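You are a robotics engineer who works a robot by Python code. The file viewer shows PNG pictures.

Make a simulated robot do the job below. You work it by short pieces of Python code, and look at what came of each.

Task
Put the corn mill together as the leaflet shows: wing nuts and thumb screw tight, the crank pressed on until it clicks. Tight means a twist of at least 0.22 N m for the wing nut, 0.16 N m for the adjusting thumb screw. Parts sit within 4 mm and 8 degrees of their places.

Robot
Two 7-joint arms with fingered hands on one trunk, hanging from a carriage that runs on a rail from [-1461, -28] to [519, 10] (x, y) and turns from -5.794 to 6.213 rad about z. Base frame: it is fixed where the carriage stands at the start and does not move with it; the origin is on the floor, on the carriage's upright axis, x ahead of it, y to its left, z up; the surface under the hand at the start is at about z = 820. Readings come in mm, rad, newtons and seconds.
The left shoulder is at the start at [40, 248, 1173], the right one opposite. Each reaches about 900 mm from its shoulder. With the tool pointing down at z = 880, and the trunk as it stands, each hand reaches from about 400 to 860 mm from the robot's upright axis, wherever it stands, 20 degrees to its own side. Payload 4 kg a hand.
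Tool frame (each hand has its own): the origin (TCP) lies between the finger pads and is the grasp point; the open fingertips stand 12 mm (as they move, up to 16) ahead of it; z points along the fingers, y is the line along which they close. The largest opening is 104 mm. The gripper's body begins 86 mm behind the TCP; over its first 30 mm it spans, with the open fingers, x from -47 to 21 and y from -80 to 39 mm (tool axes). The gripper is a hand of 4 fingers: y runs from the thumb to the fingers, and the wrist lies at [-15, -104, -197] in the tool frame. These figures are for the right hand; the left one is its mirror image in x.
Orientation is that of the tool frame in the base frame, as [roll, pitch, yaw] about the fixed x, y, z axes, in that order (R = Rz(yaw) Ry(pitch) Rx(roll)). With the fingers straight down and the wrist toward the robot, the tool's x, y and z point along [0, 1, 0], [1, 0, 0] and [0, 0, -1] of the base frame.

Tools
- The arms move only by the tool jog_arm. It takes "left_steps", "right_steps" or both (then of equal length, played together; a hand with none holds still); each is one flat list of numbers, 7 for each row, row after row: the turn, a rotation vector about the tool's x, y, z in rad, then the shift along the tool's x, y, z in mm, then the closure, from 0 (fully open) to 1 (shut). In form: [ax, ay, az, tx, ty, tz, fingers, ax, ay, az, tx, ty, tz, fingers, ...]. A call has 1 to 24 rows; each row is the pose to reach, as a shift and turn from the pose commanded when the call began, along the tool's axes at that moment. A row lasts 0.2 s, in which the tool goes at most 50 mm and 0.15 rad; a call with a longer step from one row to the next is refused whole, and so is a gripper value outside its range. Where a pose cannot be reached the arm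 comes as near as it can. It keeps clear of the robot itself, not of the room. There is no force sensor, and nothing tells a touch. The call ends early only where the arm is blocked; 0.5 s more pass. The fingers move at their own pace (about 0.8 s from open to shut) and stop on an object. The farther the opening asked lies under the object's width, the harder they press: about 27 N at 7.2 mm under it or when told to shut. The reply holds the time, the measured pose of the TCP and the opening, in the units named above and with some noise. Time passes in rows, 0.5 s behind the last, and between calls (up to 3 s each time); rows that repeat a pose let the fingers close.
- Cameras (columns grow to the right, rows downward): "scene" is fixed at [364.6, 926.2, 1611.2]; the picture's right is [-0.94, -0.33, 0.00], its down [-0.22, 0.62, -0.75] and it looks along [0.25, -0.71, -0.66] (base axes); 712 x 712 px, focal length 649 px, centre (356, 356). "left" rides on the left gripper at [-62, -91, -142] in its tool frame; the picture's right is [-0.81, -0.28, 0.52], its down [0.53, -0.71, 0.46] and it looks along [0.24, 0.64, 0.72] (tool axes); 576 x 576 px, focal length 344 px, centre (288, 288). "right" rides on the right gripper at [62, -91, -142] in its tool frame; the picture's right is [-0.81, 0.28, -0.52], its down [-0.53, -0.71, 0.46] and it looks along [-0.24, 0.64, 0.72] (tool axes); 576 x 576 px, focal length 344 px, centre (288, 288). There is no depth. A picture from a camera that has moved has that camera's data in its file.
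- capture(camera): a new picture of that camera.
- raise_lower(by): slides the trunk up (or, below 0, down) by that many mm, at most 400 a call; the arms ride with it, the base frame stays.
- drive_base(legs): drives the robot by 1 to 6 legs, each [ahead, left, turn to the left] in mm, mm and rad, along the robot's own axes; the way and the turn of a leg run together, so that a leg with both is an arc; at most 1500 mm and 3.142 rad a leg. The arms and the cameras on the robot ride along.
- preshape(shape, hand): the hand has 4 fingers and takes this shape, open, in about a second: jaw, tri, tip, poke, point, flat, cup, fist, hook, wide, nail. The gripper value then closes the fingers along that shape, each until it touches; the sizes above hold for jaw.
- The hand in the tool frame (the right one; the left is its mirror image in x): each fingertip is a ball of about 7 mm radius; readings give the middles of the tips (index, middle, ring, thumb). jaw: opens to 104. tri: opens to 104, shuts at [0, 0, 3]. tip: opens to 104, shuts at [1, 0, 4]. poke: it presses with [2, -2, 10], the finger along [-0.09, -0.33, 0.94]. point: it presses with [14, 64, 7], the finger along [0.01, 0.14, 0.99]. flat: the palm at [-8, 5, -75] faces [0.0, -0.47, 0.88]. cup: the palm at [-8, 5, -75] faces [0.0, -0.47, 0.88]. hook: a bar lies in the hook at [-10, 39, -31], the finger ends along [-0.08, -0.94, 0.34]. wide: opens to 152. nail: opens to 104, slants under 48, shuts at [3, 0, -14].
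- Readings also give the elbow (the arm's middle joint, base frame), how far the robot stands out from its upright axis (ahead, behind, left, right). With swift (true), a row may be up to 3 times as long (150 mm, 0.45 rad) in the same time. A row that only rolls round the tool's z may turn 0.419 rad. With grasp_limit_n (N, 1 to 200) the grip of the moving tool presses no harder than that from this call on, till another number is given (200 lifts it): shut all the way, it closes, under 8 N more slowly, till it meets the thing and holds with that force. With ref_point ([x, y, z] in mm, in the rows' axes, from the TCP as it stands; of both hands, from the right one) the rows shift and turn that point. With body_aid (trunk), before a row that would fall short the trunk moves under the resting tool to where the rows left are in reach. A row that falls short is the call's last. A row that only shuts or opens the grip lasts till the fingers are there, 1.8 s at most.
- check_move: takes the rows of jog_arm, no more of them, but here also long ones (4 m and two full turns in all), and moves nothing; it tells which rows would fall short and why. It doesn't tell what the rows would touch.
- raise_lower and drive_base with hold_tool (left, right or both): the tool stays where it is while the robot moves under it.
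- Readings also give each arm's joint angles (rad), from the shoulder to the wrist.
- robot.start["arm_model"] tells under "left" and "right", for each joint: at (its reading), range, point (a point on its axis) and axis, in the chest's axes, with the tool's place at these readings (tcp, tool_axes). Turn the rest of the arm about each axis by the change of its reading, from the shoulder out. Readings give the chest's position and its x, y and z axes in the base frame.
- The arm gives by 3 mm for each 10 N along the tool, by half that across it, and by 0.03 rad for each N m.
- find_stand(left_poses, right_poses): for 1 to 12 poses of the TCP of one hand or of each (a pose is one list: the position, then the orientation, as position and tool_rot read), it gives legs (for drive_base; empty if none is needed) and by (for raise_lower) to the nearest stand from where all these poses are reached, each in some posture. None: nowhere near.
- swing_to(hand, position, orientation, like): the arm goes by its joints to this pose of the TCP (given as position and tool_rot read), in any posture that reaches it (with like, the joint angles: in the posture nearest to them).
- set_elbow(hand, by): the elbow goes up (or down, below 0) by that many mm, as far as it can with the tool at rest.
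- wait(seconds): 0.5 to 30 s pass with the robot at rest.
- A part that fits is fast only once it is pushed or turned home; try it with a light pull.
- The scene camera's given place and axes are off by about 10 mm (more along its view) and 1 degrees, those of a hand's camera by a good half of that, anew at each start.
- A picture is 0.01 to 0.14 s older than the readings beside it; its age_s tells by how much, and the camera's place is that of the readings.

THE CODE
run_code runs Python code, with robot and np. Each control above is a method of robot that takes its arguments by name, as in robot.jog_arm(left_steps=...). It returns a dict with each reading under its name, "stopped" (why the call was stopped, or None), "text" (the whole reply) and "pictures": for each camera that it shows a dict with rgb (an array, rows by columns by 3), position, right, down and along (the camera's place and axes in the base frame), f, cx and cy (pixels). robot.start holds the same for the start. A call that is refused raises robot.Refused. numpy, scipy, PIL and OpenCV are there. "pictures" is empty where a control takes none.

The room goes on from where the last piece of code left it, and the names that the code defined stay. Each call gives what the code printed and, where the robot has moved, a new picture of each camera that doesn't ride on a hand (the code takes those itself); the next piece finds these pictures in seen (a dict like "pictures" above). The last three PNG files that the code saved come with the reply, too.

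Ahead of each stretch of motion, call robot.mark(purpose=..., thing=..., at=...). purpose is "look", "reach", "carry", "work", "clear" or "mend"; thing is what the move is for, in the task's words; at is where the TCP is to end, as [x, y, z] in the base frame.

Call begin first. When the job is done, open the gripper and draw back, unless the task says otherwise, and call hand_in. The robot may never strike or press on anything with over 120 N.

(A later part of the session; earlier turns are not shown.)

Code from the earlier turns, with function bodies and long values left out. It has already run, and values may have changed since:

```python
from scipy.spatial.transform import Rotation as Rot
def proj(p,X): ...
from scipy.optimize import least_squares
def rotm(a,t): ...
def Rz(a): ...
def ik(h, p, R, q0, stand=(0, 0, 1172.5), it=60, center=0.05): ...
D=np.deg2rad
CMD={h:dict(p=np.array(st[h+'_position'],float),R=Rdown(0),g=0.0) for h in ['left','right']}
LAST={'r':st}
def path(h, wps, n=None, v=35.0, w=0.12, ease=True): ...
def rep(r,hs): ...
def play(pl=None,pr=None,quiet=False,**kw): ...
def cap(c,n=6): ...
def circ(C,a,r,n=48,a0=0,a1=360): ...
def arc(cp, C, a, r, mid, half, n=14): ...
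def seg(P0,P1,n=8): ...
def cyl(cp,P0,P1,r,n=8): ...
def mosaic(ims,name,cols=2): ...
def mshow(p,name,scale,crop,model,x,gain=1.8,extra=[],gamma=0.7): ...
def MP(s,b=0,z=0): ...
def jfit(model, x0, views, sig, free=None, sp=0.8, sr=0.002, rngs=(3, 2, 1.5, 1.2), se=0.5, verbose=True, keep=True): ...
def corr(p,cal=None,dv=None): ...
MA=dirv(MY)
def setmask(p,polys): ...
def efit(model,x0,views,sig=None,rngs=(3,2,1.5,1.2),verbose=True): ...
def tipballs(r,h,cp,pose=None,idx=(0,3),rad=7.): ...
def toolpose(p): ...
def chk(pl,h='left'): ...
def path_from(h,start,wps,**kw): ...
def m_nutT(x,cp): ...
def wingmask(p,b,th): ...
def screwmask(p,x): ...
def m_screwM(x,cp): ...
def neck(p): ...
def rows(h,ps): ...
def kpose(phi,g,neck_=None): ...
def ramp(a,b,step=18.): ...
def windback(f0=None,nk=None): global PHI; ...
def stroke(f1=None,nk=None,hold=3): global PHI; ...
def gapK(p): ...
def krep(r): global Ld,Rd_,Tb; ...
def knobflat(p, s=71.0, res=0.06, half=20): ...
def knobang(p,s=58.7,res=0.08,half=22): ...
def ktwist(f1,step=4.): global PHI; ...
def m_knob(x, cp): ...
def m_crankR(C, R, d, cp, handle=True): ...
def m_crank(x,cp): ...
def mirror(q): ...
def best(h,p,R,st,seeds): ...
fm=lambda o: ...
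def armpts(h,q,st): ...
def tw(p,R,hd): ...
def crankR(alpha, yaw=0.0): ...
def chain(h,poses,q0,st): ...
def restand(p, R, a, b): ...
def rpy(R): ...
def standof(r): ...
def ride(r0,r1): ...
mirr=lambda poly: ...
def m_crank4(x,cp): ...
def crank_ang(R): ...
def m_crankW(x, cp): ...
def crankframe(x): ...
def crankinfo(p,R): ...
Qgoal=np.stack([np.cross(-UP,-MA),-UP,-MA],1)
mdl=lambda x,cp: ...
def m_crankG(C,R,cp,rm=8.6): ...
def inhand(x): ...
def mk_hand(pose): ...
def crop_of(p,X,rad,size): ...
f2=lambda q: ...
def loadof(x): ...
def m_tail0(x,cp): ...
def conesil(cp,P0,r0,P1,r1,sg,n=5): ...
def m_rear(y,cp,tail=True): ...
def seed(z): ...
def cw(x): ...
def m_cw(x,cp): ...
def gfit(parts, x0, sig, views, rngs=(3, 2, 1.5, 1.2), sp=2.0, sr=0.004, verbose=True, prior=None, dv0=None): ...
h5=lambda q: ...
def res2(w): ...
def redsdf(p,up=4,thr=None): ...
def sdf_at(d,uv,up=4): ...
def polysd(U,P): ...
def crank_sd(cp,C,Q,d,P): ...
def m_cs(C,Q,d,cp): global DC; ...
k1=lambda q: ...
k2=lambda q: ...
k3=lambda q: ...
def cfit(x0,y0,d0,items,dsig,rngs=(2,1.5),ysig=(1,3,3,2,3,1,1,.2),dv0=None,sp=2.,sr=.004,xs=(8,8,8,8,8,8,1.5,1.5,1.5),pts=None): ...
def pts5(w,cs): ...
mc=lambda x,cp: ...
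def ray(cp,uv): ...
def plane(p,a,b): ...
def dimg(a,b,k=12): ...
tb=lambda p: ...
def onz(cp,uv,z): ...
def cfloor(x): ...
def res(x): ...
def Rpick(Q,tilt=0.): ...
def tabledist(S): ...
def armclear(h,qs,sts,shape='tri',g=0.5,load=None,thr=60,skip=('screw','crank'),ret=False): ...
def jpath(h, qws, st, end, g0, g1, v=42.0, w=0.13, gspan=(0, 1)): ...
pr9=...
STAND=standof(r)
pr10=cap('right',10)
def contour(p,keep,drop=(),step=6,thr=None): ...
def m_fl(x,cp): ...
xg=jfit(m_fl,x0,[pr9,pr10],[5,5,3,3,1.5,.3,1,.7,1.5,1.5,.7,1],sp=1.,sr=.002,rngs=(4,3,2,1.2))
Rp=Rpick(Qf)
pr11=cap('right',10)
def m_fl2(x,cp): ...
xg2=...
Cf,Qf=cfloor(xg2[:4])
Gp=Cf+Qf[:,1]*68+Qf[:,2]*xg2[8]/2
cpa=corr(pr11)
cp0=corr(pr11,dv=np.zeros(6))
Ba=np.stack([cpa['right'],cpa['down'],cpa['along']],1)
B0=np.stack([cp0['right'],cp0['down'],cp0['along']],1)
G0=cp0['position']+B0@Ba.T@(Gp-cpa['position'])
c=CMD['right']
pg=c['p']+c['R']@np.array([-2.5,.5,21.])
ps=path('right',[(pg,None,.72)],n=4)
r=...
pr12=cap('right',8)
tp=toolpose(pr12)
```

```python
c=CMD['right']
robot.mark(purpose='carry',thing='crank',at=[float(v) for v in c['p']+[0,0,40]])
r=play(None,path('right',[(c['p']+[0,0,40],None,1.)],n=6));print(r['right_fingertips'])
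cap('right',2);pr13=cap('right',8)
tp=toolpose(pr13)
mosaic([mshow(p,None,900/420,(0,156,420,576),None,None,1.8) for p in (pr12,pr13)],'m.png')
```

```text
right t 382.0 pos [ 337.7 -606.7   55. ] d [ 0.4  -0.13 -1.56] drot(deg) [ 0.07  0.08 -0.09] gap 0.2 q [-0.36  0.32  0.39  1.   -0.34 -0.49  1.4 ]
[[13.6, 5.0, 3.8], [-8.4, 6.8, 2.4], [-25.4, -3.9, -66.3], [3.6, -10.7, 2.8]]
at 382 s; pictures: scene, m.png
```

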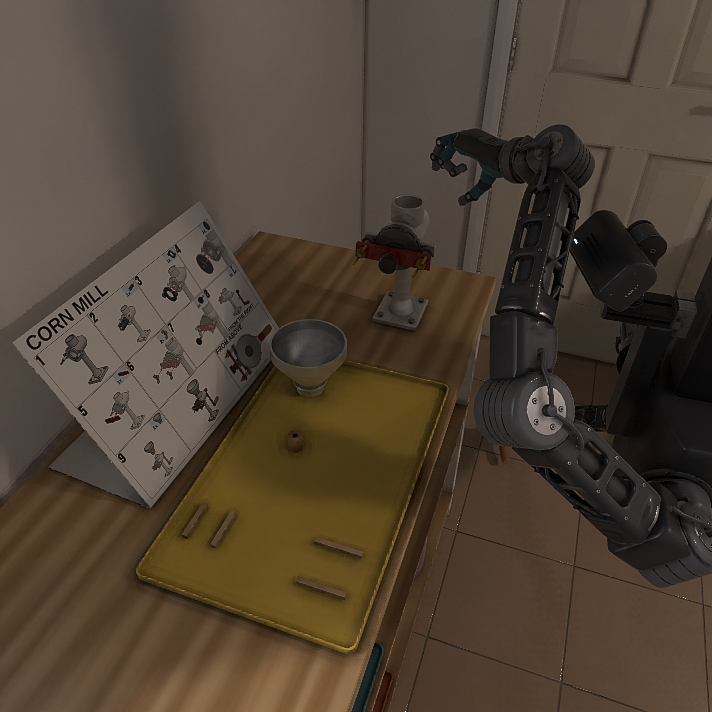

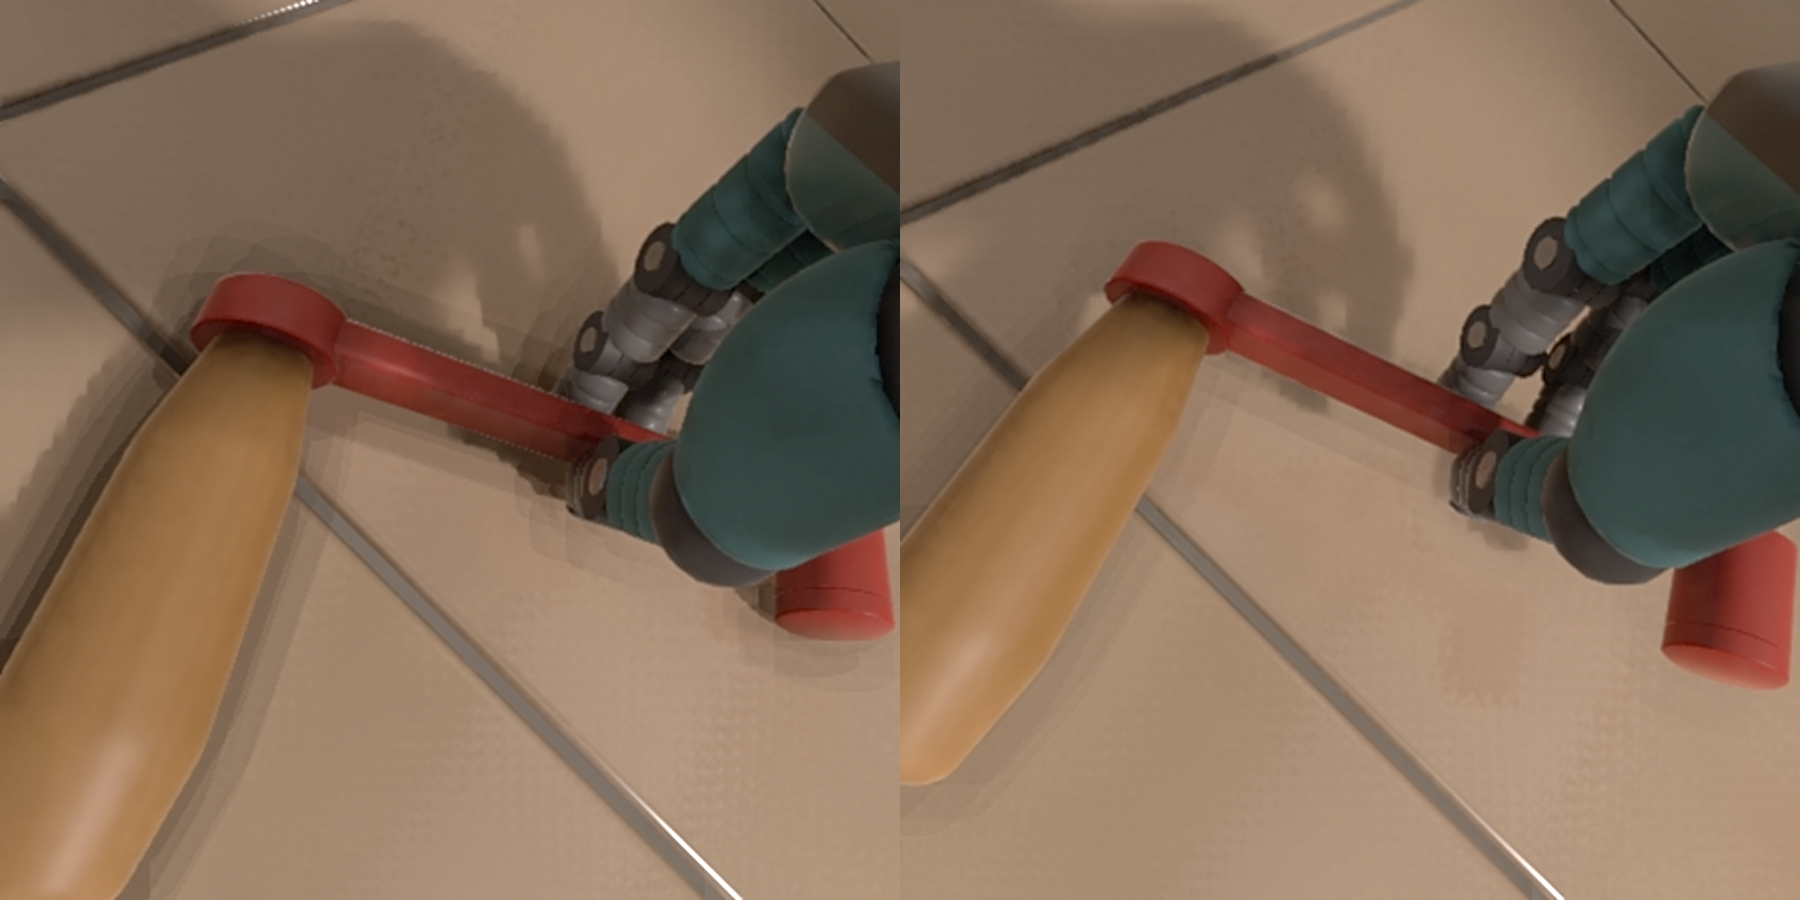

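```python
DK=dict(rh=14.,hh=29.2,w=7.5,t=7.,tb=10.,L=141.)
def m_full(C,Q,cp,hub=True,handle=True):
    u,v,n=Q.T;rh,hh,w,t,tb,L=[DK[k] for k in ('rh','hh','w','t','tb','L')];E=C+v*L;out=[]
    if hub: out+=cyl(cp,C+n*(t+3),C+n*(hh-2),rh,8)+[arc(cp,C,n,rh-.3,0,60,10),circ(C+n*hh,n,rh-.6,30)]
    cs=[(a*w,b) for a in(-1,1) for b in(0,t)];m=C+v*70;d=m-cp['position'];s=np.cross(d,v);k=[(u*a+n*b)@s for a,b in cs]
    for i in (np.argmin(k),np.argmax(k)):
        o=u*cs[i][0]+n*cs[i][1];out+=[seg(C+v*20+o,C+v*(L-18)+o,22)]
    out+=[arc(cp,E,n,13.6,0,70,12),arc(cp,E+n*tb,n,13.6,0,70,12)]+cyl(cp,E+n*2,E+n*(tb-2),13.8,3)
    if handle: out+=cyl(cp,E+n*54,E+n*66,13.9,6)
    return out
QB=np.array([[0,1.,0],[0,0,-1],[-1,0,0]]);print(np.linalg.det(QB),Rp.T@Qf)
def inb(x):
    Q=Rot.from_rotvec(D(np.array(x[3:6]))).as_matrix()@QB;return np.array(x[:3])-Q[:,1]*68-Q[:,2]*3.5,Q
def mk_b(pose,**kw):
    def m(x,cp):
        c,Q=inb(x);return m_full(pose[0]+pose[1]@c,pose[1]@Q,cp,**kw)
    return m
def seedb(p,pts,x0):
    tp=toolpose(p);cp=corr(p)
    def res(x):
        c,Q=inb(x);C=tp[0]+tp[1]@c;u,v,n=(tp[1]@Q).T
        return np.concatenate([(proj(cp,C+v*a+n*b)-np.array(q))*w for a,b,q,w in pts]+[(x[:3]-[0,-2,3])/3])
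    return least_squares(res,x0).x
k4=lambda q:np.array(q,float)*420/900+[0,156]
x=seedb(pr13,[(141,5,k4((272,297)),1),(0,29,k4((825,666)),1),(141,60,k4((88,572)),.4),(68,3.5,k4((595,440)),.3)],np.zeros(6));print(x)
thumbm=[k4([(545,455),(590,430),(660,432),(690,330),(900,240),(900,520),(790,560),(720,590),(640,545),(550,515)]),k4([(535,385),(560,330),(700,330),(670,440),(600,418)])]
setmask(pr13,thumbm);tp13=toolpose(pr13)
xb13=efit(mk_b(tp13),x,[pr13],[4,4,4,8,8,8],rngs=(5,3,2,1.2))
x=seedb(pr12,[(141,5,k4((268,330)),1),(0,29,k4((834,623)),1),(141,60,k4((105,690)),.4),(68,3.5,k4((595,440)),.3)],np.zeros(6));print(x)
setmask(pr12,[thumbm[0]+[7,1],thumbm[1]+[7,3]]);tp12=toolpose(pr12)
xb12=efit(mk_b(tp12),x,[pr12],[4,4,4,8,8,8],rngs=(5,3,2,1.2))
mosaic([mshow(pr12,None,900/420,(0,156,420,576),mk_b(tp12),xb12,1.8),mshow(pr13,None,900/420,(0,156,420,576),mk_b(tp13),xb13,1.8,extra=tipballs(LAST['r'],'right',corr(pr13),pose=tp13,idx=(0,1,3)))],'m.png')
```

```text
1.0 [[ 0.  1. -0.]
 [ 0. -0. -1.]
 [-1.  0.  0.]]
[ 4.19 -4.12  1.06 -2.4  -4.07 -3.24]
fit [ 3.4  -2.33  4.71 -4.36 -7.54 -1.69] 
 sd [0.05 0.07 0.13 0.16 0.14 0.07]
[  2.17  -5.05  -3.66  -0.61   3.4  -13.24]
fit [  0.49  -1.93   4.25   2.02  -1.26 -11.12] 
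 sd [0.04 0.07 0.14 0.19 0.1  0.05]
at 382 s; pictures: m.png
```

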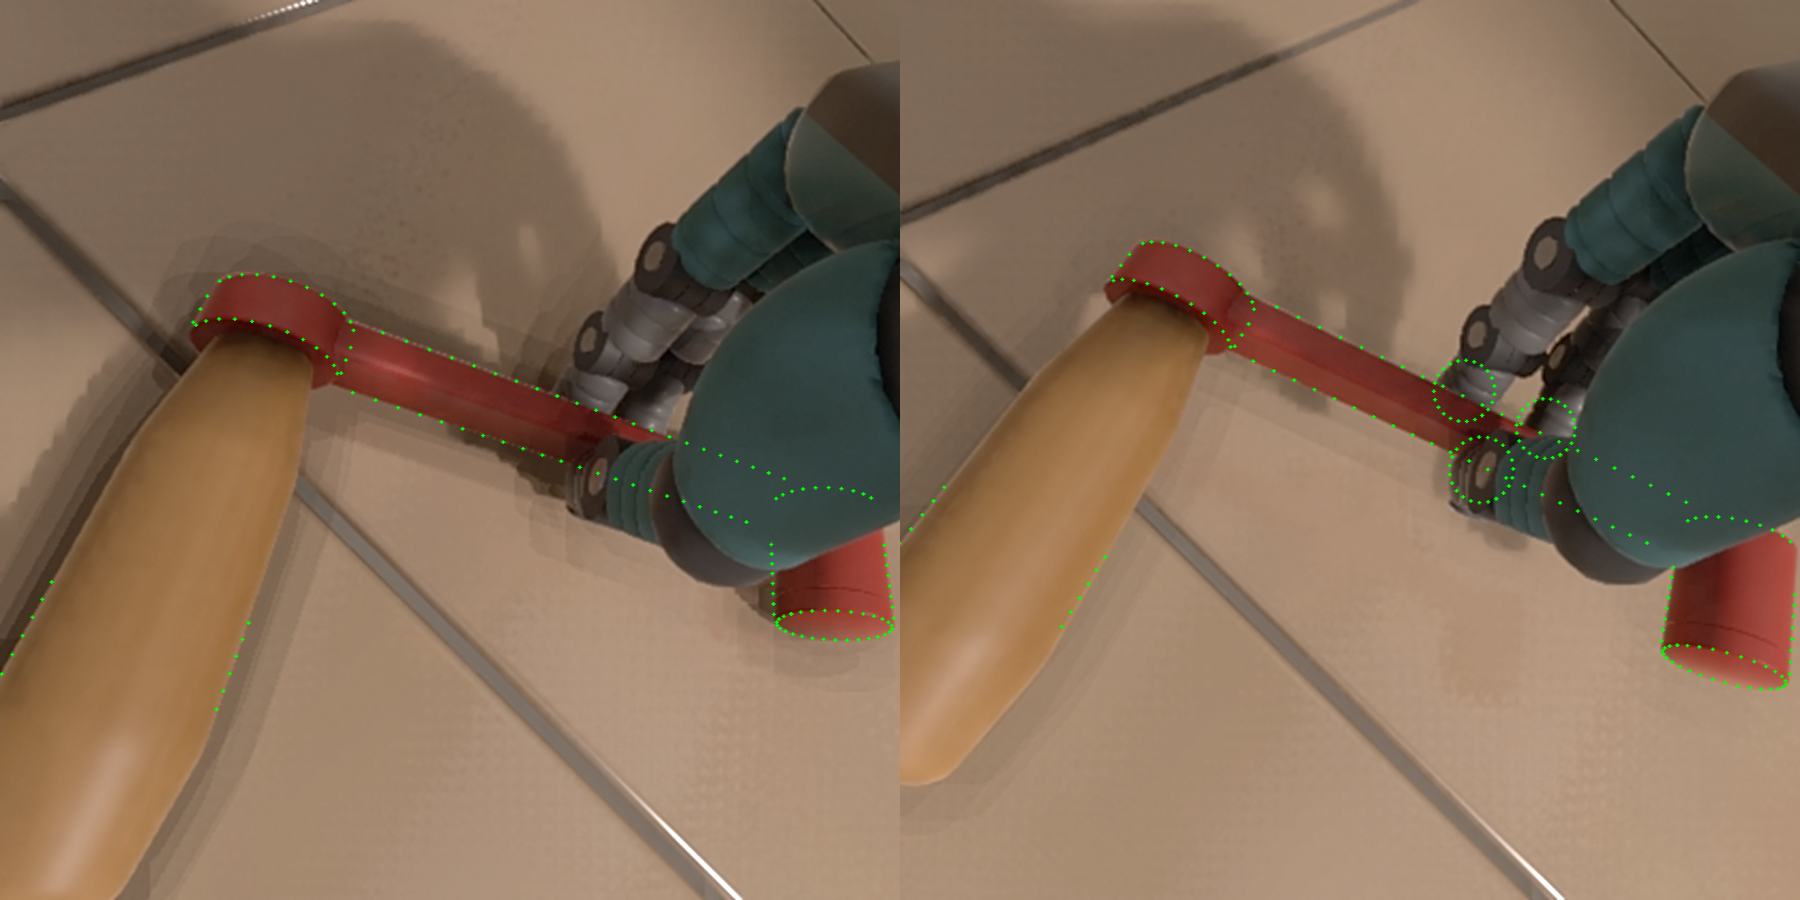

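```python
def loadb(x):
    c,Q=inb(x);u,v,n=Q.T;S=[]
    for t in (8,22): S.append(np.r_[c+n*t,15])
    for t in np.linspace(14,141,11): S.append(np.r_[c+v*t+n*3,9])
    for t in np.linspace(8,78,7): S.append(np.r_[c+v*141+n*t,14.5])
    return np.array(S)
CRK=loadb(xb13)
def Rhang(az,pitch=90.):
    # fingers toward azimuth az when level; pitch 0: fingers down
    return Rz(D(az))@rotm(np.array([0,1.,0]),D(90-pitch))@np.array([[0,0,1.],[0,1,0],[-1,0,0]])
print(Rhang(198.5,0)-CMD['right']['R'])
qr=np.array(LAST['r']['right_joint angles']);SU=(STAND[0],STAND[1],1144.)
for P1,az1 in (((290,-690,300),265),((250,-680,290),250),((330,-690,330),285)):
    A=path('right',[((325,-630,150),Rhang(198.5+(az1-198.5)*.3,42),1),(P1,Rhang(az1,88),1)],v=30,w=.11)
    print(len(A));qa=chain('right',A,qr,STAND);print(np.array(qa)[::4].round(2));armclear('right',qa,[STAND]*len(qa),'tri',1,load=CRK,thr=100)
    s0=(np.array(P1)+[0,0,346.],A[-1][1],1)
    B=path_from('right',s0,[((545,-560,880),Rhang(320,90),1),((635,-380,955),Rhang(352,90),1),(MP(-185,0,-69),Rhang(361,90),1)],v=36,w=.11)
    print(len(B));qb=chain('right',B,qa[-1],SU);print(np.array(qb)[::4].round(2));armclear('right',qb,[SU]*len(qb),'tri',1,load=CRK,thr=100)
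    chk(A,'right')
```

```text
[[-0.  0. -0.]
 [ 0.  0. -0.]
 [-0.  0.  0.]]
20
   err 0.0 margin 0.34 q [-0.82  0.38  0.31  1.5  -1.57 -0.93  0.96] elbow [ -25. -387.  572.] min|q6| 0.54
[[-0.36  0.32  0.38  1.04 -0.35 -0.54  1.36]
 [-0.39  0.36  0.29  1.22 -0.45 -0.88  1.15]
 [-0.42  0.39  0.22  1.31 -0.6  -1.1   0.94]
 [-0.56  0.4   0.19  1.43 -0.93 -1.09  0.9 ]
 [-0.72  0.4   0.23  1.49 -1.29 -1.01  0.9 ]]
   {('floor', 'load'): (24, 0), ('floor', 'fingers'): (52, 0), ('floor', 'thumb'): (53, 0)} of 20
23
   err 0.0 margin 0.06 q [-0.41  1.27 -0.07  2.19 -1.87 -0.22  1.35] elbow [ 176. -551. 1042.] min|q6| 0.22
[[-0.82  0.36  0.35  1.55 -1.61 -0.86  0.95]
 [-0.85  0.3   0.55  1.83 -1.83 -0.43  0.97]
 [-0.92  0.47  0.61  2.   -2.   -0.24  1.21]
 [-1.06  0.79  0.67  2.07 -2.19 -0.25  1.62]
 [-1.09  1.08  0.7   2.13 -2.38 -0.26  1.94]
 [-0.74  1.25  0.3   2.18 -2.12 -0.22  1.65]]
   {('mill', 'load'): (23, 22), ('table', 'load'): (23, 22), ('mill', 'fingers'): (34, 22), ('table', 'cam'): (41, 22), ('mill', 'palm'): (66, 22), ('mill', 'thumb'): (67, 22), ('table', 'thumb'): (90, 22), ('table', 'palm'): (91, 22), ('table', 'wrist'): (93, 22), ('table', 'fingers'): (94, 22), ('table', 'arm'): (96, 22)} of 23
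    every row is in reach
19
   err 0.0 margin 0.4 q [-0.75  0.3   0.31  1.51 -1.41 -1.08  0.79] elbow [ -19. -362.  553.] min|q6| 0.55
[[-0.36  0.32  0.38  1.04 -0.34 -0.55  1.36]
 [-0.37  0.36  0.3   1.2  -0.43 -0.92  1.16]
 [-0.38  0.39  0.22  1.28 -0.59 -1.16  0.95]
 [-0.51  0.37  0.2   1.4  -0.9  -1.2   0.85]
 [-0.69  0.33  0.26  1.49 -1.25 -1.14  0.79]]
   {('floor', 'load'): (24, 0), ('floor', 'fingers'): (52, 0), ('floor', 'thumb'): (53, 0)} of 19
24
   err 0.0 margin 0.06 q [-0.41  1.27 -0.07  2.19 -1.87 -0.22  1.35] elbow [ 176. -551. 1042.] min|q6| 0.19
[[-0.76  0.28  0.35  1.55 -1.45 -1.02  0.77]
 [-0.81  0.23  0.51  1.84 -1.6  -0.57  0.69]
 [-0.82  0.31  0.61  2.01 -1.82 -0.2   0.91]
 [-1.03  0.72  0.64  2.05 -2.12 -0.25  1.5 ]
 [-1.09  1.02  0.71  2.11 -2.34 -0.25  1.88]
 [-0.9   1.22  0.48  2.17 -2.27 -0.24  1.82]]
   {('mill', 'load'): (23, 23), ('table', 'load'): (23, 23), ('mill', 'fingers'): (34, 23), ('table', 'cam'): (41, 23), ('mill', 'palm'): (66, 23), ('mill', 'thumb'): (67, 23), ('table', 'thumb'): (90, 23), ('table', 'palm'): (91, 23), ('table', 'wrist'): (93, 23), ('table', 'fingers'): (94, 23), ('table', 'arm'): (96, 23)} of 24
    every row is in reach
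22
   err 0.0 margin 0.22 q [-0.93  0.45  0.37  1.53 -1.94 -0.75  1.3 ] elbow [ -40. -412.  604.] min|q6| 0.54
[[-0.37  0.32  0.38  1.04 -0.35 -0.54  1.37]
 [-0.42  0.36  0.3   1.22 -0.47 -0.81  1.16]
 [-0.46  0.4   0.22  1.34 -0.59 -1.01  0.92]
 [-0.62  0.41  0.2   1.46 -0.95 -0.95  0.95]
 [-0.77  0.41  0.25  1.53 -1.37 -0.84  1.04]
 [-0.92  0.45  0.35  1.54 -1.86 -0.76  1.26]]
   {('floor', 'load'): (23, 0), ('floor', 'fingers'): (51, 0), ('floor', 'thumb'): (52, 0)} of 22
22
   err 0.0 margin 0.06 q [-0.41  1.27 -0.07  2.19 -1.86 -0.22  1.35] elbow [ 177. -551. 1042.] min|q6| 0.22
[[-0.94  0.44  0.41  1.57 -1.97 -0.7   1.31]
 [-0.97  0.46  0.57  1.84 -2.12 -0.41  1.38]
 [-1.    0.61  0.63  2.01 -2.14 -0.26  1.46]
 [-1.08  0.88  0.69  2.09 -2.25 -0.24  1.72]
 [-1.08  1.16  0.68  2.13 -2.44 -0.28  2.02]
 [-0.53  1.26  0.07  2.19 -1.96 -0.22  1.46]]
   {('mill', 'load'): (23, 21), ('table', 'load'): (23, 21), ('mill', 'fingers'): (34, 21), ('table', 'cam'): (41, 21), ('mill', 'palm'): (66, 21), ('mill', 'thumb'): (67, 21), ('table', 'thumb'): (90, 21), ('table', 'palm'): (91, 21), ('table', 'wrist'): (93, 21), ('table', 'fingers'): (94, 21), ('table', 'arm'): (96, 21)} of 22
    every row is in reach
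at 382 s; pictures: scene
```

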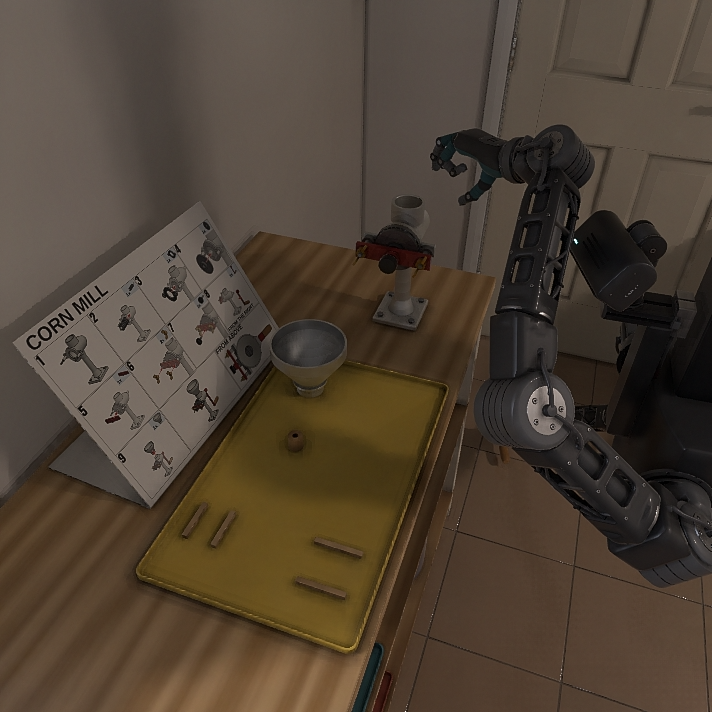

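```python
P1,az1=(420,-680,330),272
A=path('right',[((360,-630,160),Rhang(198.5+(az1-198.5)*.3,42),1),(P1,Rhang(az1,88),1)],v=30,w=.11)
print(len(A));qa=chain('right',A,qr,STAND);print(np.array(qa)[::4].round(2));armclear('right',qa,[STAND]*len(qa),'tri',1,load=CRK,thr=130)
if chk(A,'right'):
    robot.mark(purpose='carry',thing='crank',at=[float(v) for v in P1])
    r=play(None,A);print(r['right_fingertips'],r['right_elbow'],r['chest position'])
    cap('right',2);pr14=cap('right',8);tp14=toolpose(pr14)
    mshow(pr14,'m.png',900/470,(0,106,470,576),mk_b(tp14),xb13,1.5,extra=tipballs(LAST['r'],'right',corr(pr14),pose=tp14,idx=(0,1,3)))
```

```text
21
   err 0.0 margin 0.49 q [-0.66  0.56  0.19  1.53 -1.38 -0.9   0.77] elbow [  33. -432.  565.] min|q6| 0.54
[[-0.36  0.32  0.38  1.04 -0.34 -0.54  1.36]
 [-0.37  0.37  0.28  1.21 -0.44 -0.88  1.14]
 [-0.35  0.42  0.19  1.29 -0.56 -1.11  0.9 ]
 [-0.45  0.45  0.14  1.41 -0.85 -1.1   0.83]
 [-0.56  0.5   0.13  1.49 -1.13 -1.02  0.78]
 [-0.66  0.56  0.19  1.53 -1.38 -0.9   0.77]]
   {('floor', 'load'): (24, 0), ('floor', 'fingers'): (52, 0), ('floor', 'thumb'): (53, 0)} of 21
    every row is in reach
right t 387.3 pos [ 423.  -680.4  330.5] d [ 3.  -0.4  0.5] drot(deg) [ 0.22 -0.16  0.11] gap 1.0 q [-0.69  0.81 -0.04  1.53 -1.16 -1.12  0.86]
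[[6.3, 8.0, 5.1], [-8.5, 7.4, 4.6], [-25.4, -3.9, -66.3], [-0.1, -8.6, 1.6]] [66.4, -486.9, 605.0] [99.6, 1.2, 797.6]
at 387 s; pictures: scene, m.png
```

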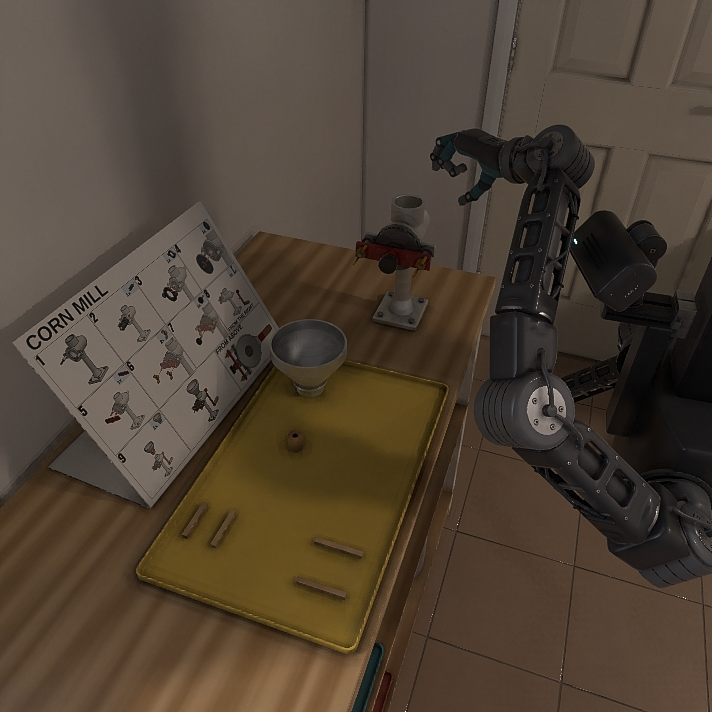

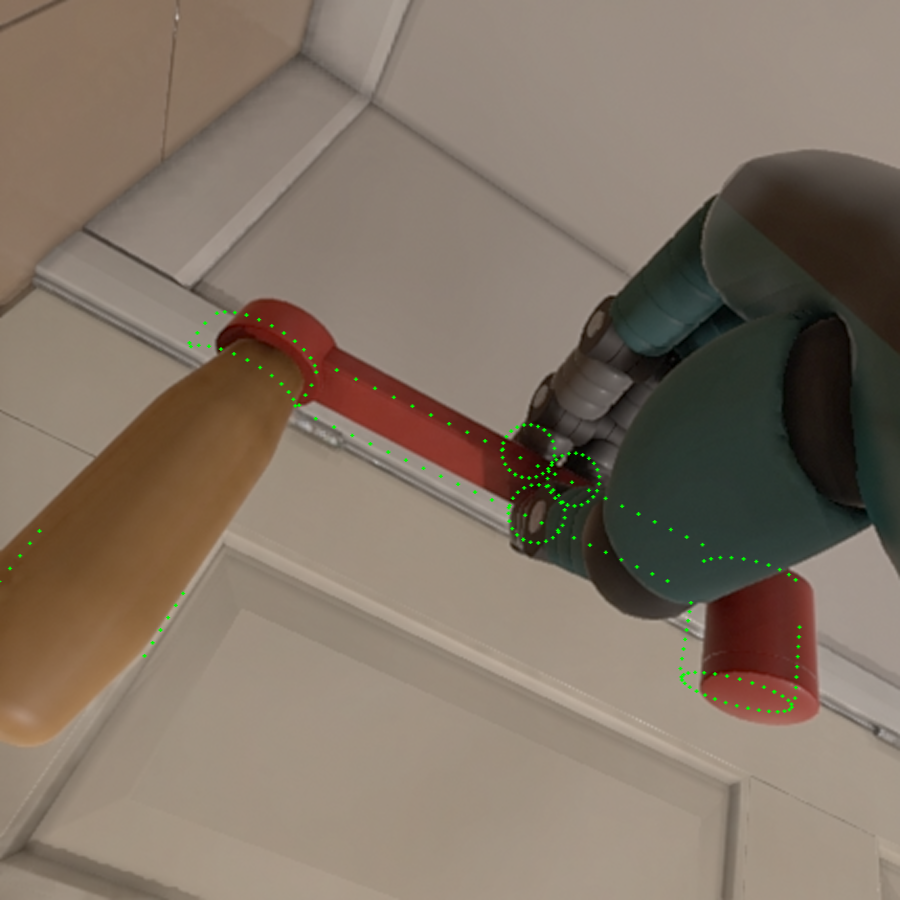

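```python
k5=lambda q:np.array(q,float)*470/900+[0,106]
x=seedb(pr14,[(141,5,k5((274,353)),1),(0,29,k5((760,700)),1),(141,60,k5((100,590)),.4),(141,88,k5((25,725)),.4),(90,3.5,k5((450,447)),.3)],np.zeros(6));print(x)
setmask(pr14,[k5([(503,500),(540,480),(600,480),(620,380),(900,300),(900,500),(760,575),(690,610),(640,625),(585,580),(505,550)]),k5([(515,440),(540,380),(650,380),(610,490),(560,465)])])
xb14=efit(mk_b(tp14),x,[pr14],[4,4,4,8,8,8],rngs=(6,4,3,2,1.2))
mshow(pr14,'m.png',900/470,(0,106,470,576),mk_b(tp14),xb14,1.5)
def contacts(x,tips):
    c,Q=inb(x);return np.array([(np.array(tips[i])-c)@Q for i in (0,1,3)])
print(contacts(xb14,r['right_fingertips']));print(contacts(xb13,[[13.6, 5.0, 3.8], [-8.4, 6.8, 2.4], 0, [3.6, -10.7, 2.8]]));print(contacts(xb12,[[9.9, 5.3, 4.7], [-4.9, 8.2, 2.6], 0, [-1.4, -10.2, 3.0]]))
```

```text
[  2.05  -2.18  -3.14 -14.46 -11.48  -0.05]
fit [-0.98 -0.52  3.77  6.51 -7.05  1.35] 
 sd [0.05 0.08 0.12 0.2  0.11 0.07]
[[ 0.55 75.53 -4.89]
 [-0.82 60.78 -4.69]
 [ 1.32 68.48 11.79]]
[[ 1.65 77.81 -4.22]
 [ 0.04 55.78 -5.36]
 [ 2.56 68.15 11.7 ]]
[[ 0.02 75.84 -5.41]
 [ 1.84 60.73 -5.33]
 [ 0.92 67.72 12.02]]
at 387 s; pictures: m.png
```

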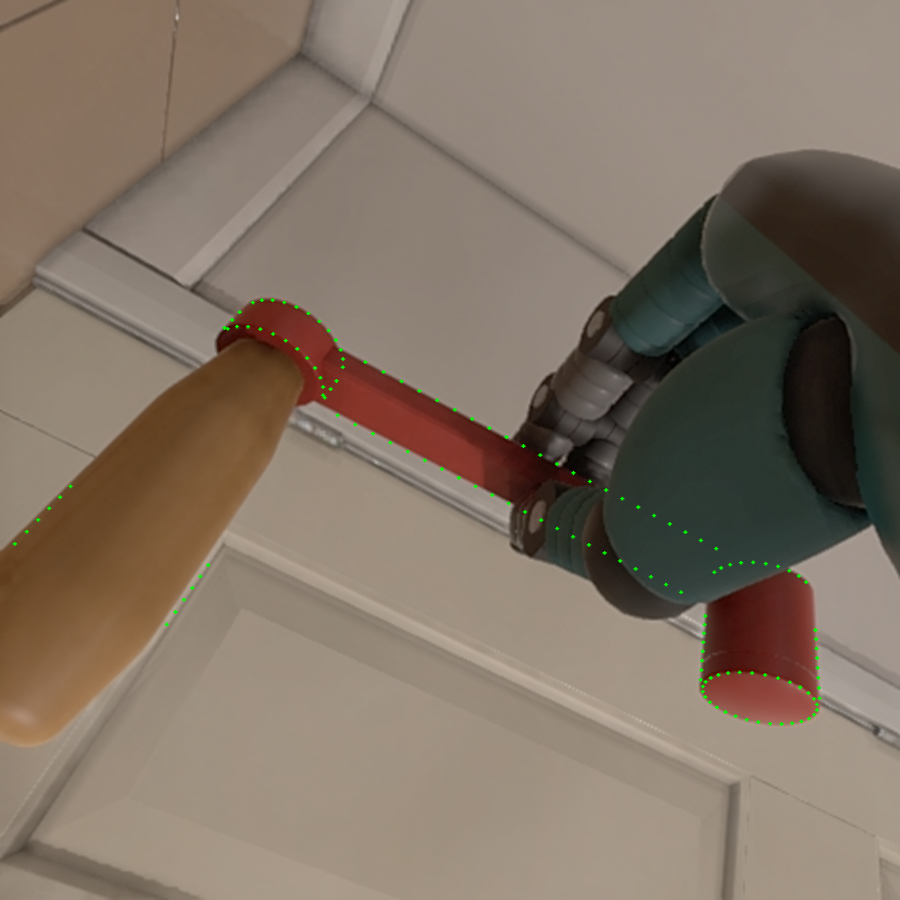

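```python
qr=np.array(LAST['r']['right_joint angles']);ql=np.array(LAST['r']['left_joint angles']);CRK=loadb(xb14)
c,Q=inb(xb14);Rins=Qgoal@Q.T;print(Rins, c)
def chain2(h,poses,q0,st,cen):
    q=np.array(q0,float);out=[]
    for p,R,g in poses:
        q,e,mg,el=ik(h,p,R,q,st,it=12,center=cen);out.append((q,e,mg,el))
    return out
for zt in (1000,1080,1145,1195):
  for dx in (0,-120):
    SU=(STAND[0]+dx,STAND[1],zt);s0=(CMD['right']['p']+[dx,0,zt-797.6],CMD['right']['R'],1)
    B=path_from('right',s0,[((600,-560,880),Rhang(318,90),1),((640,-370,950),Rhang(348,94),1),(MP(-185,0,0)-Rins@c,Rins,1),(MP(-128,0,0)-Rins@c,Rins,1)],v=36,w=.11)
    o=chain2('right',B,qr,SU,0.01);ol=ik('left',CMD['left']['p'],CMD['left']['R'],ql,SU,it=30,center=0)
    print(zt,dx,len(B),'err',round(max(a[1] for a in o),1),'mg',round(min(a[2] for a in o),2),'minq6',round(min(abs(a[0][5]) for a in o),2),o[-1][0],o[-1][3].round(),'clear',round(armclear('right',[a[0] for a in o[:-4]],[SU]*len(o),'tri',1,load=None,ret=True)),'left',round(ol[2],2))
```

```text
[[-0.12 -0.13  0.98]
 [-0.03  0.99  0.13]
 [-0.99 -0.02 -0.12]] [-68.56   1.84  -4.26]
1000 0 25 err 170.8 mg 0.02 minq6 0.01 [-0.94  1.54  0.87  2.37 -2.48  0.11  2.49] [ 212. -564.  993.] clear 66 left 0.59
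1000 -120 27 err 0.0 mg 0.27 minq6 0.03 [ 1.15  1.26 -1.15  1.95 -1.5   0.17  1.45] [ 185. -533.  960.] clear 66 left 0.63
1080 0 23 err 0.0 mg 0.02 minq6 0.0 [-0.55  1.7   0.18  2.32 -1.25 -0.27  1.16] [ 239. -557. 1105.] clear 66 left 0.45
1080 -120 26 err 0.0 mg 0.04 minq6 0.04 [ 1.14  1.25 -1.35  1.91 -2.69 -0.04  2.56] [ 188. -530. 1031.] clear 64 left 0.68
1145 0 22 err 0.0 mg 0.04 minq6 0.31 [-1.04  1.78  0.46  2.23 -1.42 -0.45  1.24] [ 271. -548. 1162.] clear 65 left 0.38
1145 -120 25 err 0.0 mg 0.2 minq6 0.1 [ 0.84  1.17 -1.16  1.83 -2.56 -0.1   2.28] [ 186. -521. 1053.] clear 63 left 0.71
1195 0 21 err 0.0 mg 0.02 minq6 0.54 [-1.13  1.98  0.36  2.14 -1.42 -0.71  1.29] [ 323. -522. 1228.] clear 65 left 0.35
1195 -120 24 err 0.0 mg 0.26 minq6 0.17 [ 0.73  1.11 -1.13  1.75 -2.51 -0.17  2.15] [ 186. -511. 1078.] clear 64 left 0.71
at 387 s; pictures: none, as the robot has not moved
```

```python
for zt in (1197,1250,1300,1350):
  for mids in ([((600,-560,880),Rhang(318,90),1),((640,-370,950),Rhang(348,94),1)],[((640,-500,900),Rhang(330,92),1),((650,-340,950),Rhang(355,95),1)]):
    SU=(STAND[0],STAND[1],zt);s0=(CMD['right']['p']+[0,0,zt-797.6],CMD['right']['R'],1)
    B=path_from('right',s0,mids+[(MP(-185,0,0)-Rins@c,Rins,1),(MP(-128,0,0)-Rins@c,Rins,1)],v=36,w=.11)
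    o=chain2('right',B,qr,SU,0.03);ol=ik('left',CMD['left']['p'],CMD['left']['R'],ql,SU,it=30,center=0)
    print(zt,len(B),'err',round(max(a[1] for a in o),1),'mg',round(min(a[2] for a in o),2),'minq6',round(min(abs(a[0][5]) for a in o),2),o[-1][0],o[-1][3].round(),'clear',round(armclear('right',[a[0] for a in o[:-4]],[SU]*len(o),'tri',1,load=CRK,ret=True)),'left',round(ol[2],2),ol[3].round())
```

```text
1197 21 err 0.0 mg 0.16 minq6 0.09 [-0.09  1.2  -0.42  2.13 -2.22 -0.09  1.68] [ 202. -537. 1065.] clear 33 left 0.35 [ 421.  365. 1220.]
1197 21 err 0.0 mg 0.22 minq6 0.09 [-0.09  1.2  -0.42  2.13 -2.21 -0.09  1.67] [ 202. -537. 1066.] clear 36 left 0.35 [ 421.  365. 1220.]
1250 21 err 0.0 mg 0.44 minq6 0.21 [ 0.02  1.17 -0.64  2.01 -2.23 -0.21  1.63] [ 213. -530. 1106.] clear 33 left 0.34 [ 422.  365. 1244.]
1250 21 err 0.0 mg 0.47 minq6 0.22 [ 0.03  1.17 -0.66  2.01 -2.21 -0.22  1.62] [ 215. -530. 1108.] clear 36 left 0.34 [ 422.  365. 1244.]
1300 21 err 0.0 mg 0.48 minq6 0.32 [ 0.13  1.12 -0.84  1.88 -2.26 -0.32  1.62] [ 226. -520. 1143.] clear 33 left 0.36 [ 421.  364. 1266.]
1300 21 err 0.0 mg 0.49 minq6 0.33 [ 0.15  1.13 -0.86  1.88 -2.24 -0.33  1.61] [ 228. -520. 1144.] clear 36 left 0.36 [ 421.  364. 1266.]
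1350 21 err 0.0 mg 0.48 minq6 0.43 [ 0.23  1.06 -1.01  1.73 -2.29 -0.43  1.63] [ 241. -505. 1176.] clear 33 left 0.41 [ 417.  361. 1288.]
1350 21 err 0.0 mg 0.49 minq6 0.44 [ 0.24  1.06 -1.03  1.73 -2.27 -0.44  1.62] [ 243. -506. 1178.] clear 36 left 0.41 [ 417.  361. 1288.]
at 387 s; pictures: none, as the robot has not moved
```

```python
robot.mark(purpose='carry',thing='crank',at=[420.,-680.,852.])
for by in (400,122):
    r=robot.raise_lower(by=by,hold_tool='left');LAST['r']=r;STAND=standof(r)
    CMD['right']['p']=CMD['right']['p']+[0,0,by];rep(r,['left','right']);print(r['right_fingertips'],STAND)
    if r['stopped'] or r['right_fingertips'][3][1]>-5: break
cap('right',2);pr15=cap('right',8);tp15=toolpose(pr15)
mshow(pr15,'m.png',900/470,(0,106,470,576),mk_b(tp15),xb14,1.5,extra=tipballs(LAST['r'],'right',corr(pr15),pose=tp15,idx=(0,1,3)))
```

```text
left t 394.0 pos [ 568.4  -90.2 1126.2] d [ 2.22 -0.94  0.15] drot(deg) [-0.07 -0.22  0.41] gap 55.2 q [ 1.63  0.35 -1.51  2.16  0.45 -1.28  1.36]
right t 394.0 pos [ 422.7 -682.5  728.6] d [ 2.7 -2.5 -1.4] drot(deg) [ 0.22 -0.16  0.11] gap 2.2 q [-0.68  0.83 -0.05  1.52 -1.15 -1.13  0.86]
[[7.1, 10.0, 4.6], [-8.4, 5.6, 3.2], [-25.4, -3.9, -66.3], [3.5, -9.0, 1.5]] (98.2, 0.08831500272230232, 1198.0)
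left t 396.5 pos [ 568.1  -90.1 1126.1] d [ 1.92 -0.84  0.05] drot(deg) [-0.07 -0.22  0.41] gap 55.2 q [ 1.44  0.34 -1.72  2.13  0.11 -1.23  1.48]
right t 396.5 pos [ 421.4 -680.7  850.4] d [ 1.4 -0.7 -1.6] drot(deg) [ 0.17 -0.08 -0.01] gap 0.3 q [-0.68  0.83 -0.05  1.52 -1.16 -1.13  0.86]
[[6.9, 7.0, 5.3], [-6.3, 6.7, 2.7], [-25.4, -3.9, -66.3], [-0.6, -10.2, 3.1]] (98.2, 0.08821539129121551, 1320.0)
at 396 s; pictures: scene, m.png
```

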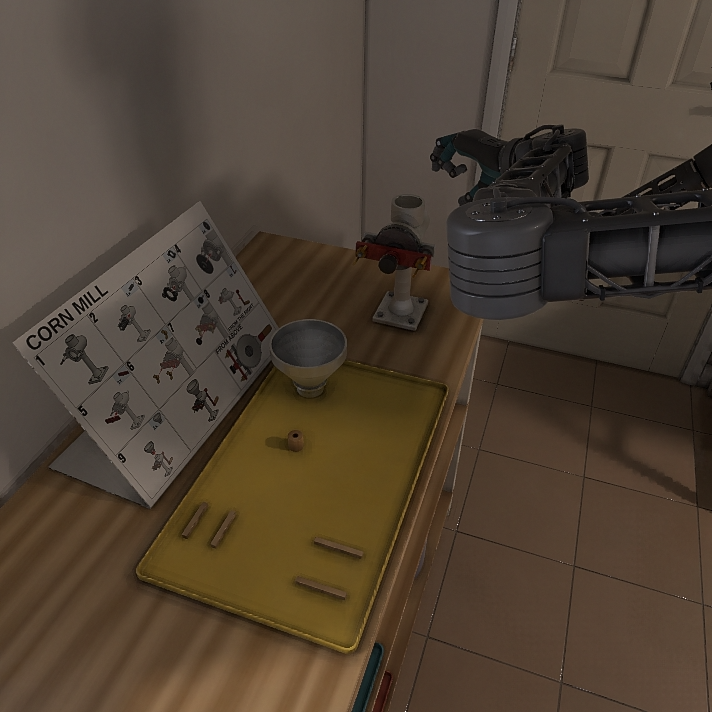

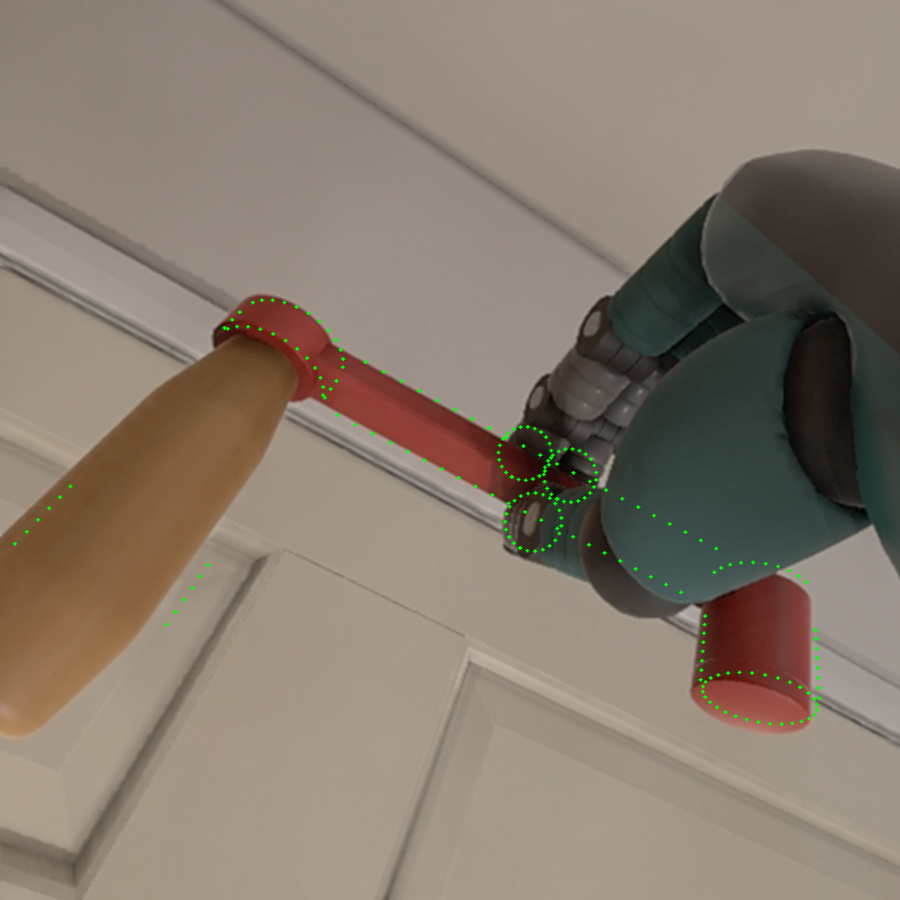

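```python
mk15=[k5([(498,500),(535,480),(600,480),(620,380),(900,300),(900,500),(760,580),(690,612),(640,625),(580,585),(500,555)]),k5([(505,436),(540,380),(650,380),(610,490),(560,465)])]
setmask(pr15,mk15)
xb15=efit(mk_b(tp15),xb14+[2,0,0,1,0,1.5],[pr15],[4,4,4,8,8,8],rngs=(6,4,3,2,1.2))
print(contacts(xb15,r['right_fingertips']))
mshow(pr15,'m.png',900/470,(0,106,470,576),mk_b(tp15),xb15,1.5)
qr=np.array(LAST['r']['right_joint angles']);CRK=loadb(xb15)
c,Q=inb((xb14+xb15)/2);Rins=Qgoal@Q.T;pA=MP(-168,0,-.8)-Rins@c+[1,0,0]
B=path('right',[((600,-520,945),Rhang(325,92),1),((645,-335,950),Rhang(357,96),1),(pA,Rins,1)],v=32,w=.11)
qb=chain('right',B,qr,STAND);print(len(B),np.array(qb)[::3].round(2));armclear('right',qb,[STAND]*len(qb),'tri',1,load=CRK,thr=100)
chk(B+[(pA+MA*45,Rins,1)],'right')
```

```text
fit [ 0.91 -1.18  4.1   3.7  -8.26  3.12] 
 sd [0.05 0.07 0.11 0.16 0.12 0.07]
[[ 0.22 74.49 -4.37]
 [ 0.9  61.06 -4.69]
 [ 0.16 65.91 12.46]]
   err 0.0 margin 0.41 q [ 0.44  1.23 -1.25  1.81 -2.07 -0.5   1.55] elbow [ 252. -531. 1201.] min|q6| 0.5
20 [[-0.69  0.84 -0.05  1.55 -1.17 -1.11  0.86]
 [-0.73  1.   -0.06  1.66 -1.28 -1.    0.93]
 [-0.69  1.24 -0.21  1.7  -1.38 -0.99  1.09]
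 [-0.39  1.37 -0.57  1.69 -1.58 -0.98  1.27]
 [-0.12  1.31 -0.77  1.66 -1.87 -0.88  1.4 ]
 [ 0.15  1.25 -1.01  1.65 -2.13 -0.83  1.54]
 [ 0.38  1.24 -1.19  1.8  -2.09 -0.54  1.55]]
   {('mill', 'load'): (11, 19), ('table', 'load'): (24, 19), ('mill', 'fingers'): (28, 19), ('mill', 'palm'): (58, 19), ('mill', 'thumb'): (59, 19), ('table', 'cam'): (62, 19), ('table', 'palm'): (97, 15), ('table', 'fingers'): (97, 19)} of 20
    every row is in reach
at 396 s; pictures: scene, m.png
```

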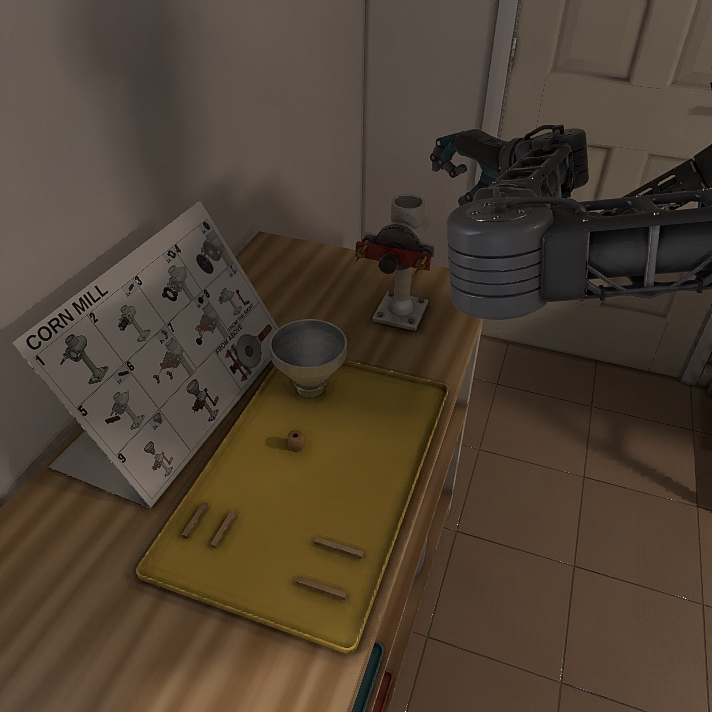

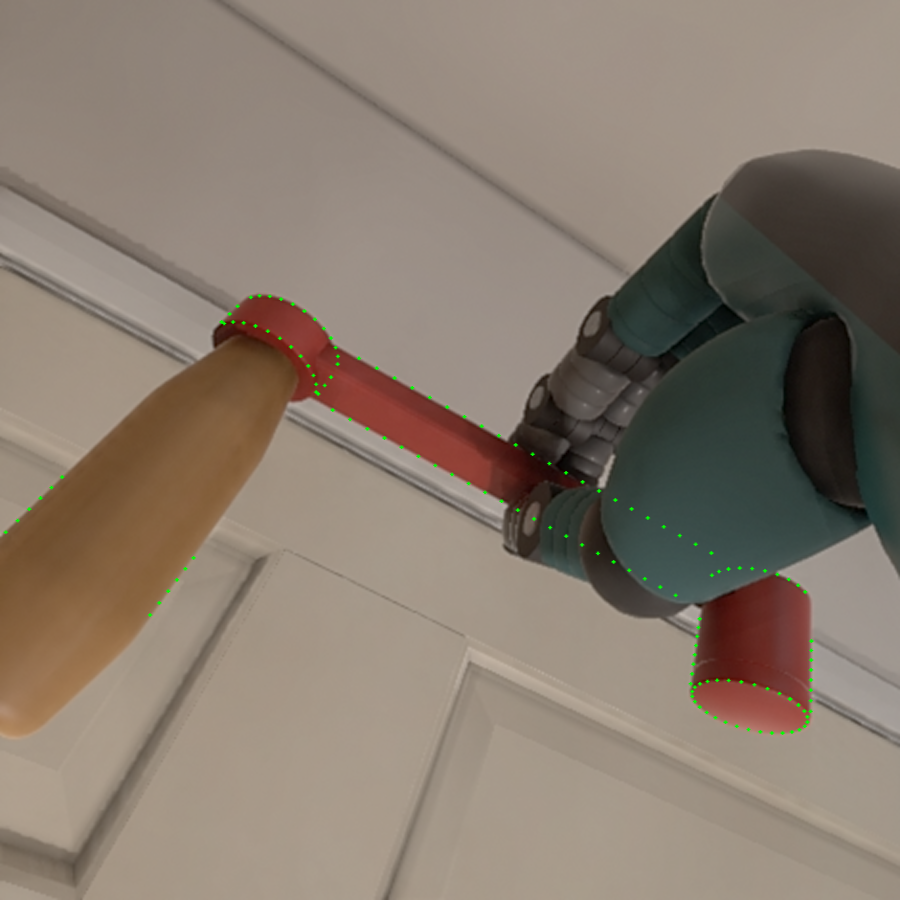

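```python
robot.mark(purpose='carry',thing='crank',at=[float(v) for v in pA])
r=play(None,B);print(r['right_fingertips'],r['right_elbow'],r['chest position'])
cap('left',2);cap('right',2);pl16=cap('left',12);pr16=cap('right',12);ps16=cap('scene',6);tp16=toolpose(pr16)
mosaic([mshow(pl16,None,1.55,(0,0,576,576),mk_b(tp16),xb15,1.6),mshow(pr16,None,1.55,(0,0,576,576),mk_b(tp16),xb15,1.5)],'m.png')
```

```text
right t 401.6 pos [ 647.3 -229.5  937.2] d [ 3.98 -2.16 -0.05] drot(deg) [ 0.16 -0.03 -0.03] gap 0.9 q [ 0.06  1.15 -0.78  1.81 -2.4  -0.38  1.78]
[[8.5, 8.7, 5.1], [-11.0, 6.7, 4.3], [-25.4, -3.9, -66.3], [0.1, -9.0, 3.7]] [222.1, -524.3, 1167.2] [100.2, 2.1, 1319.5]
at 402 s; pictures: scene, m.png
```

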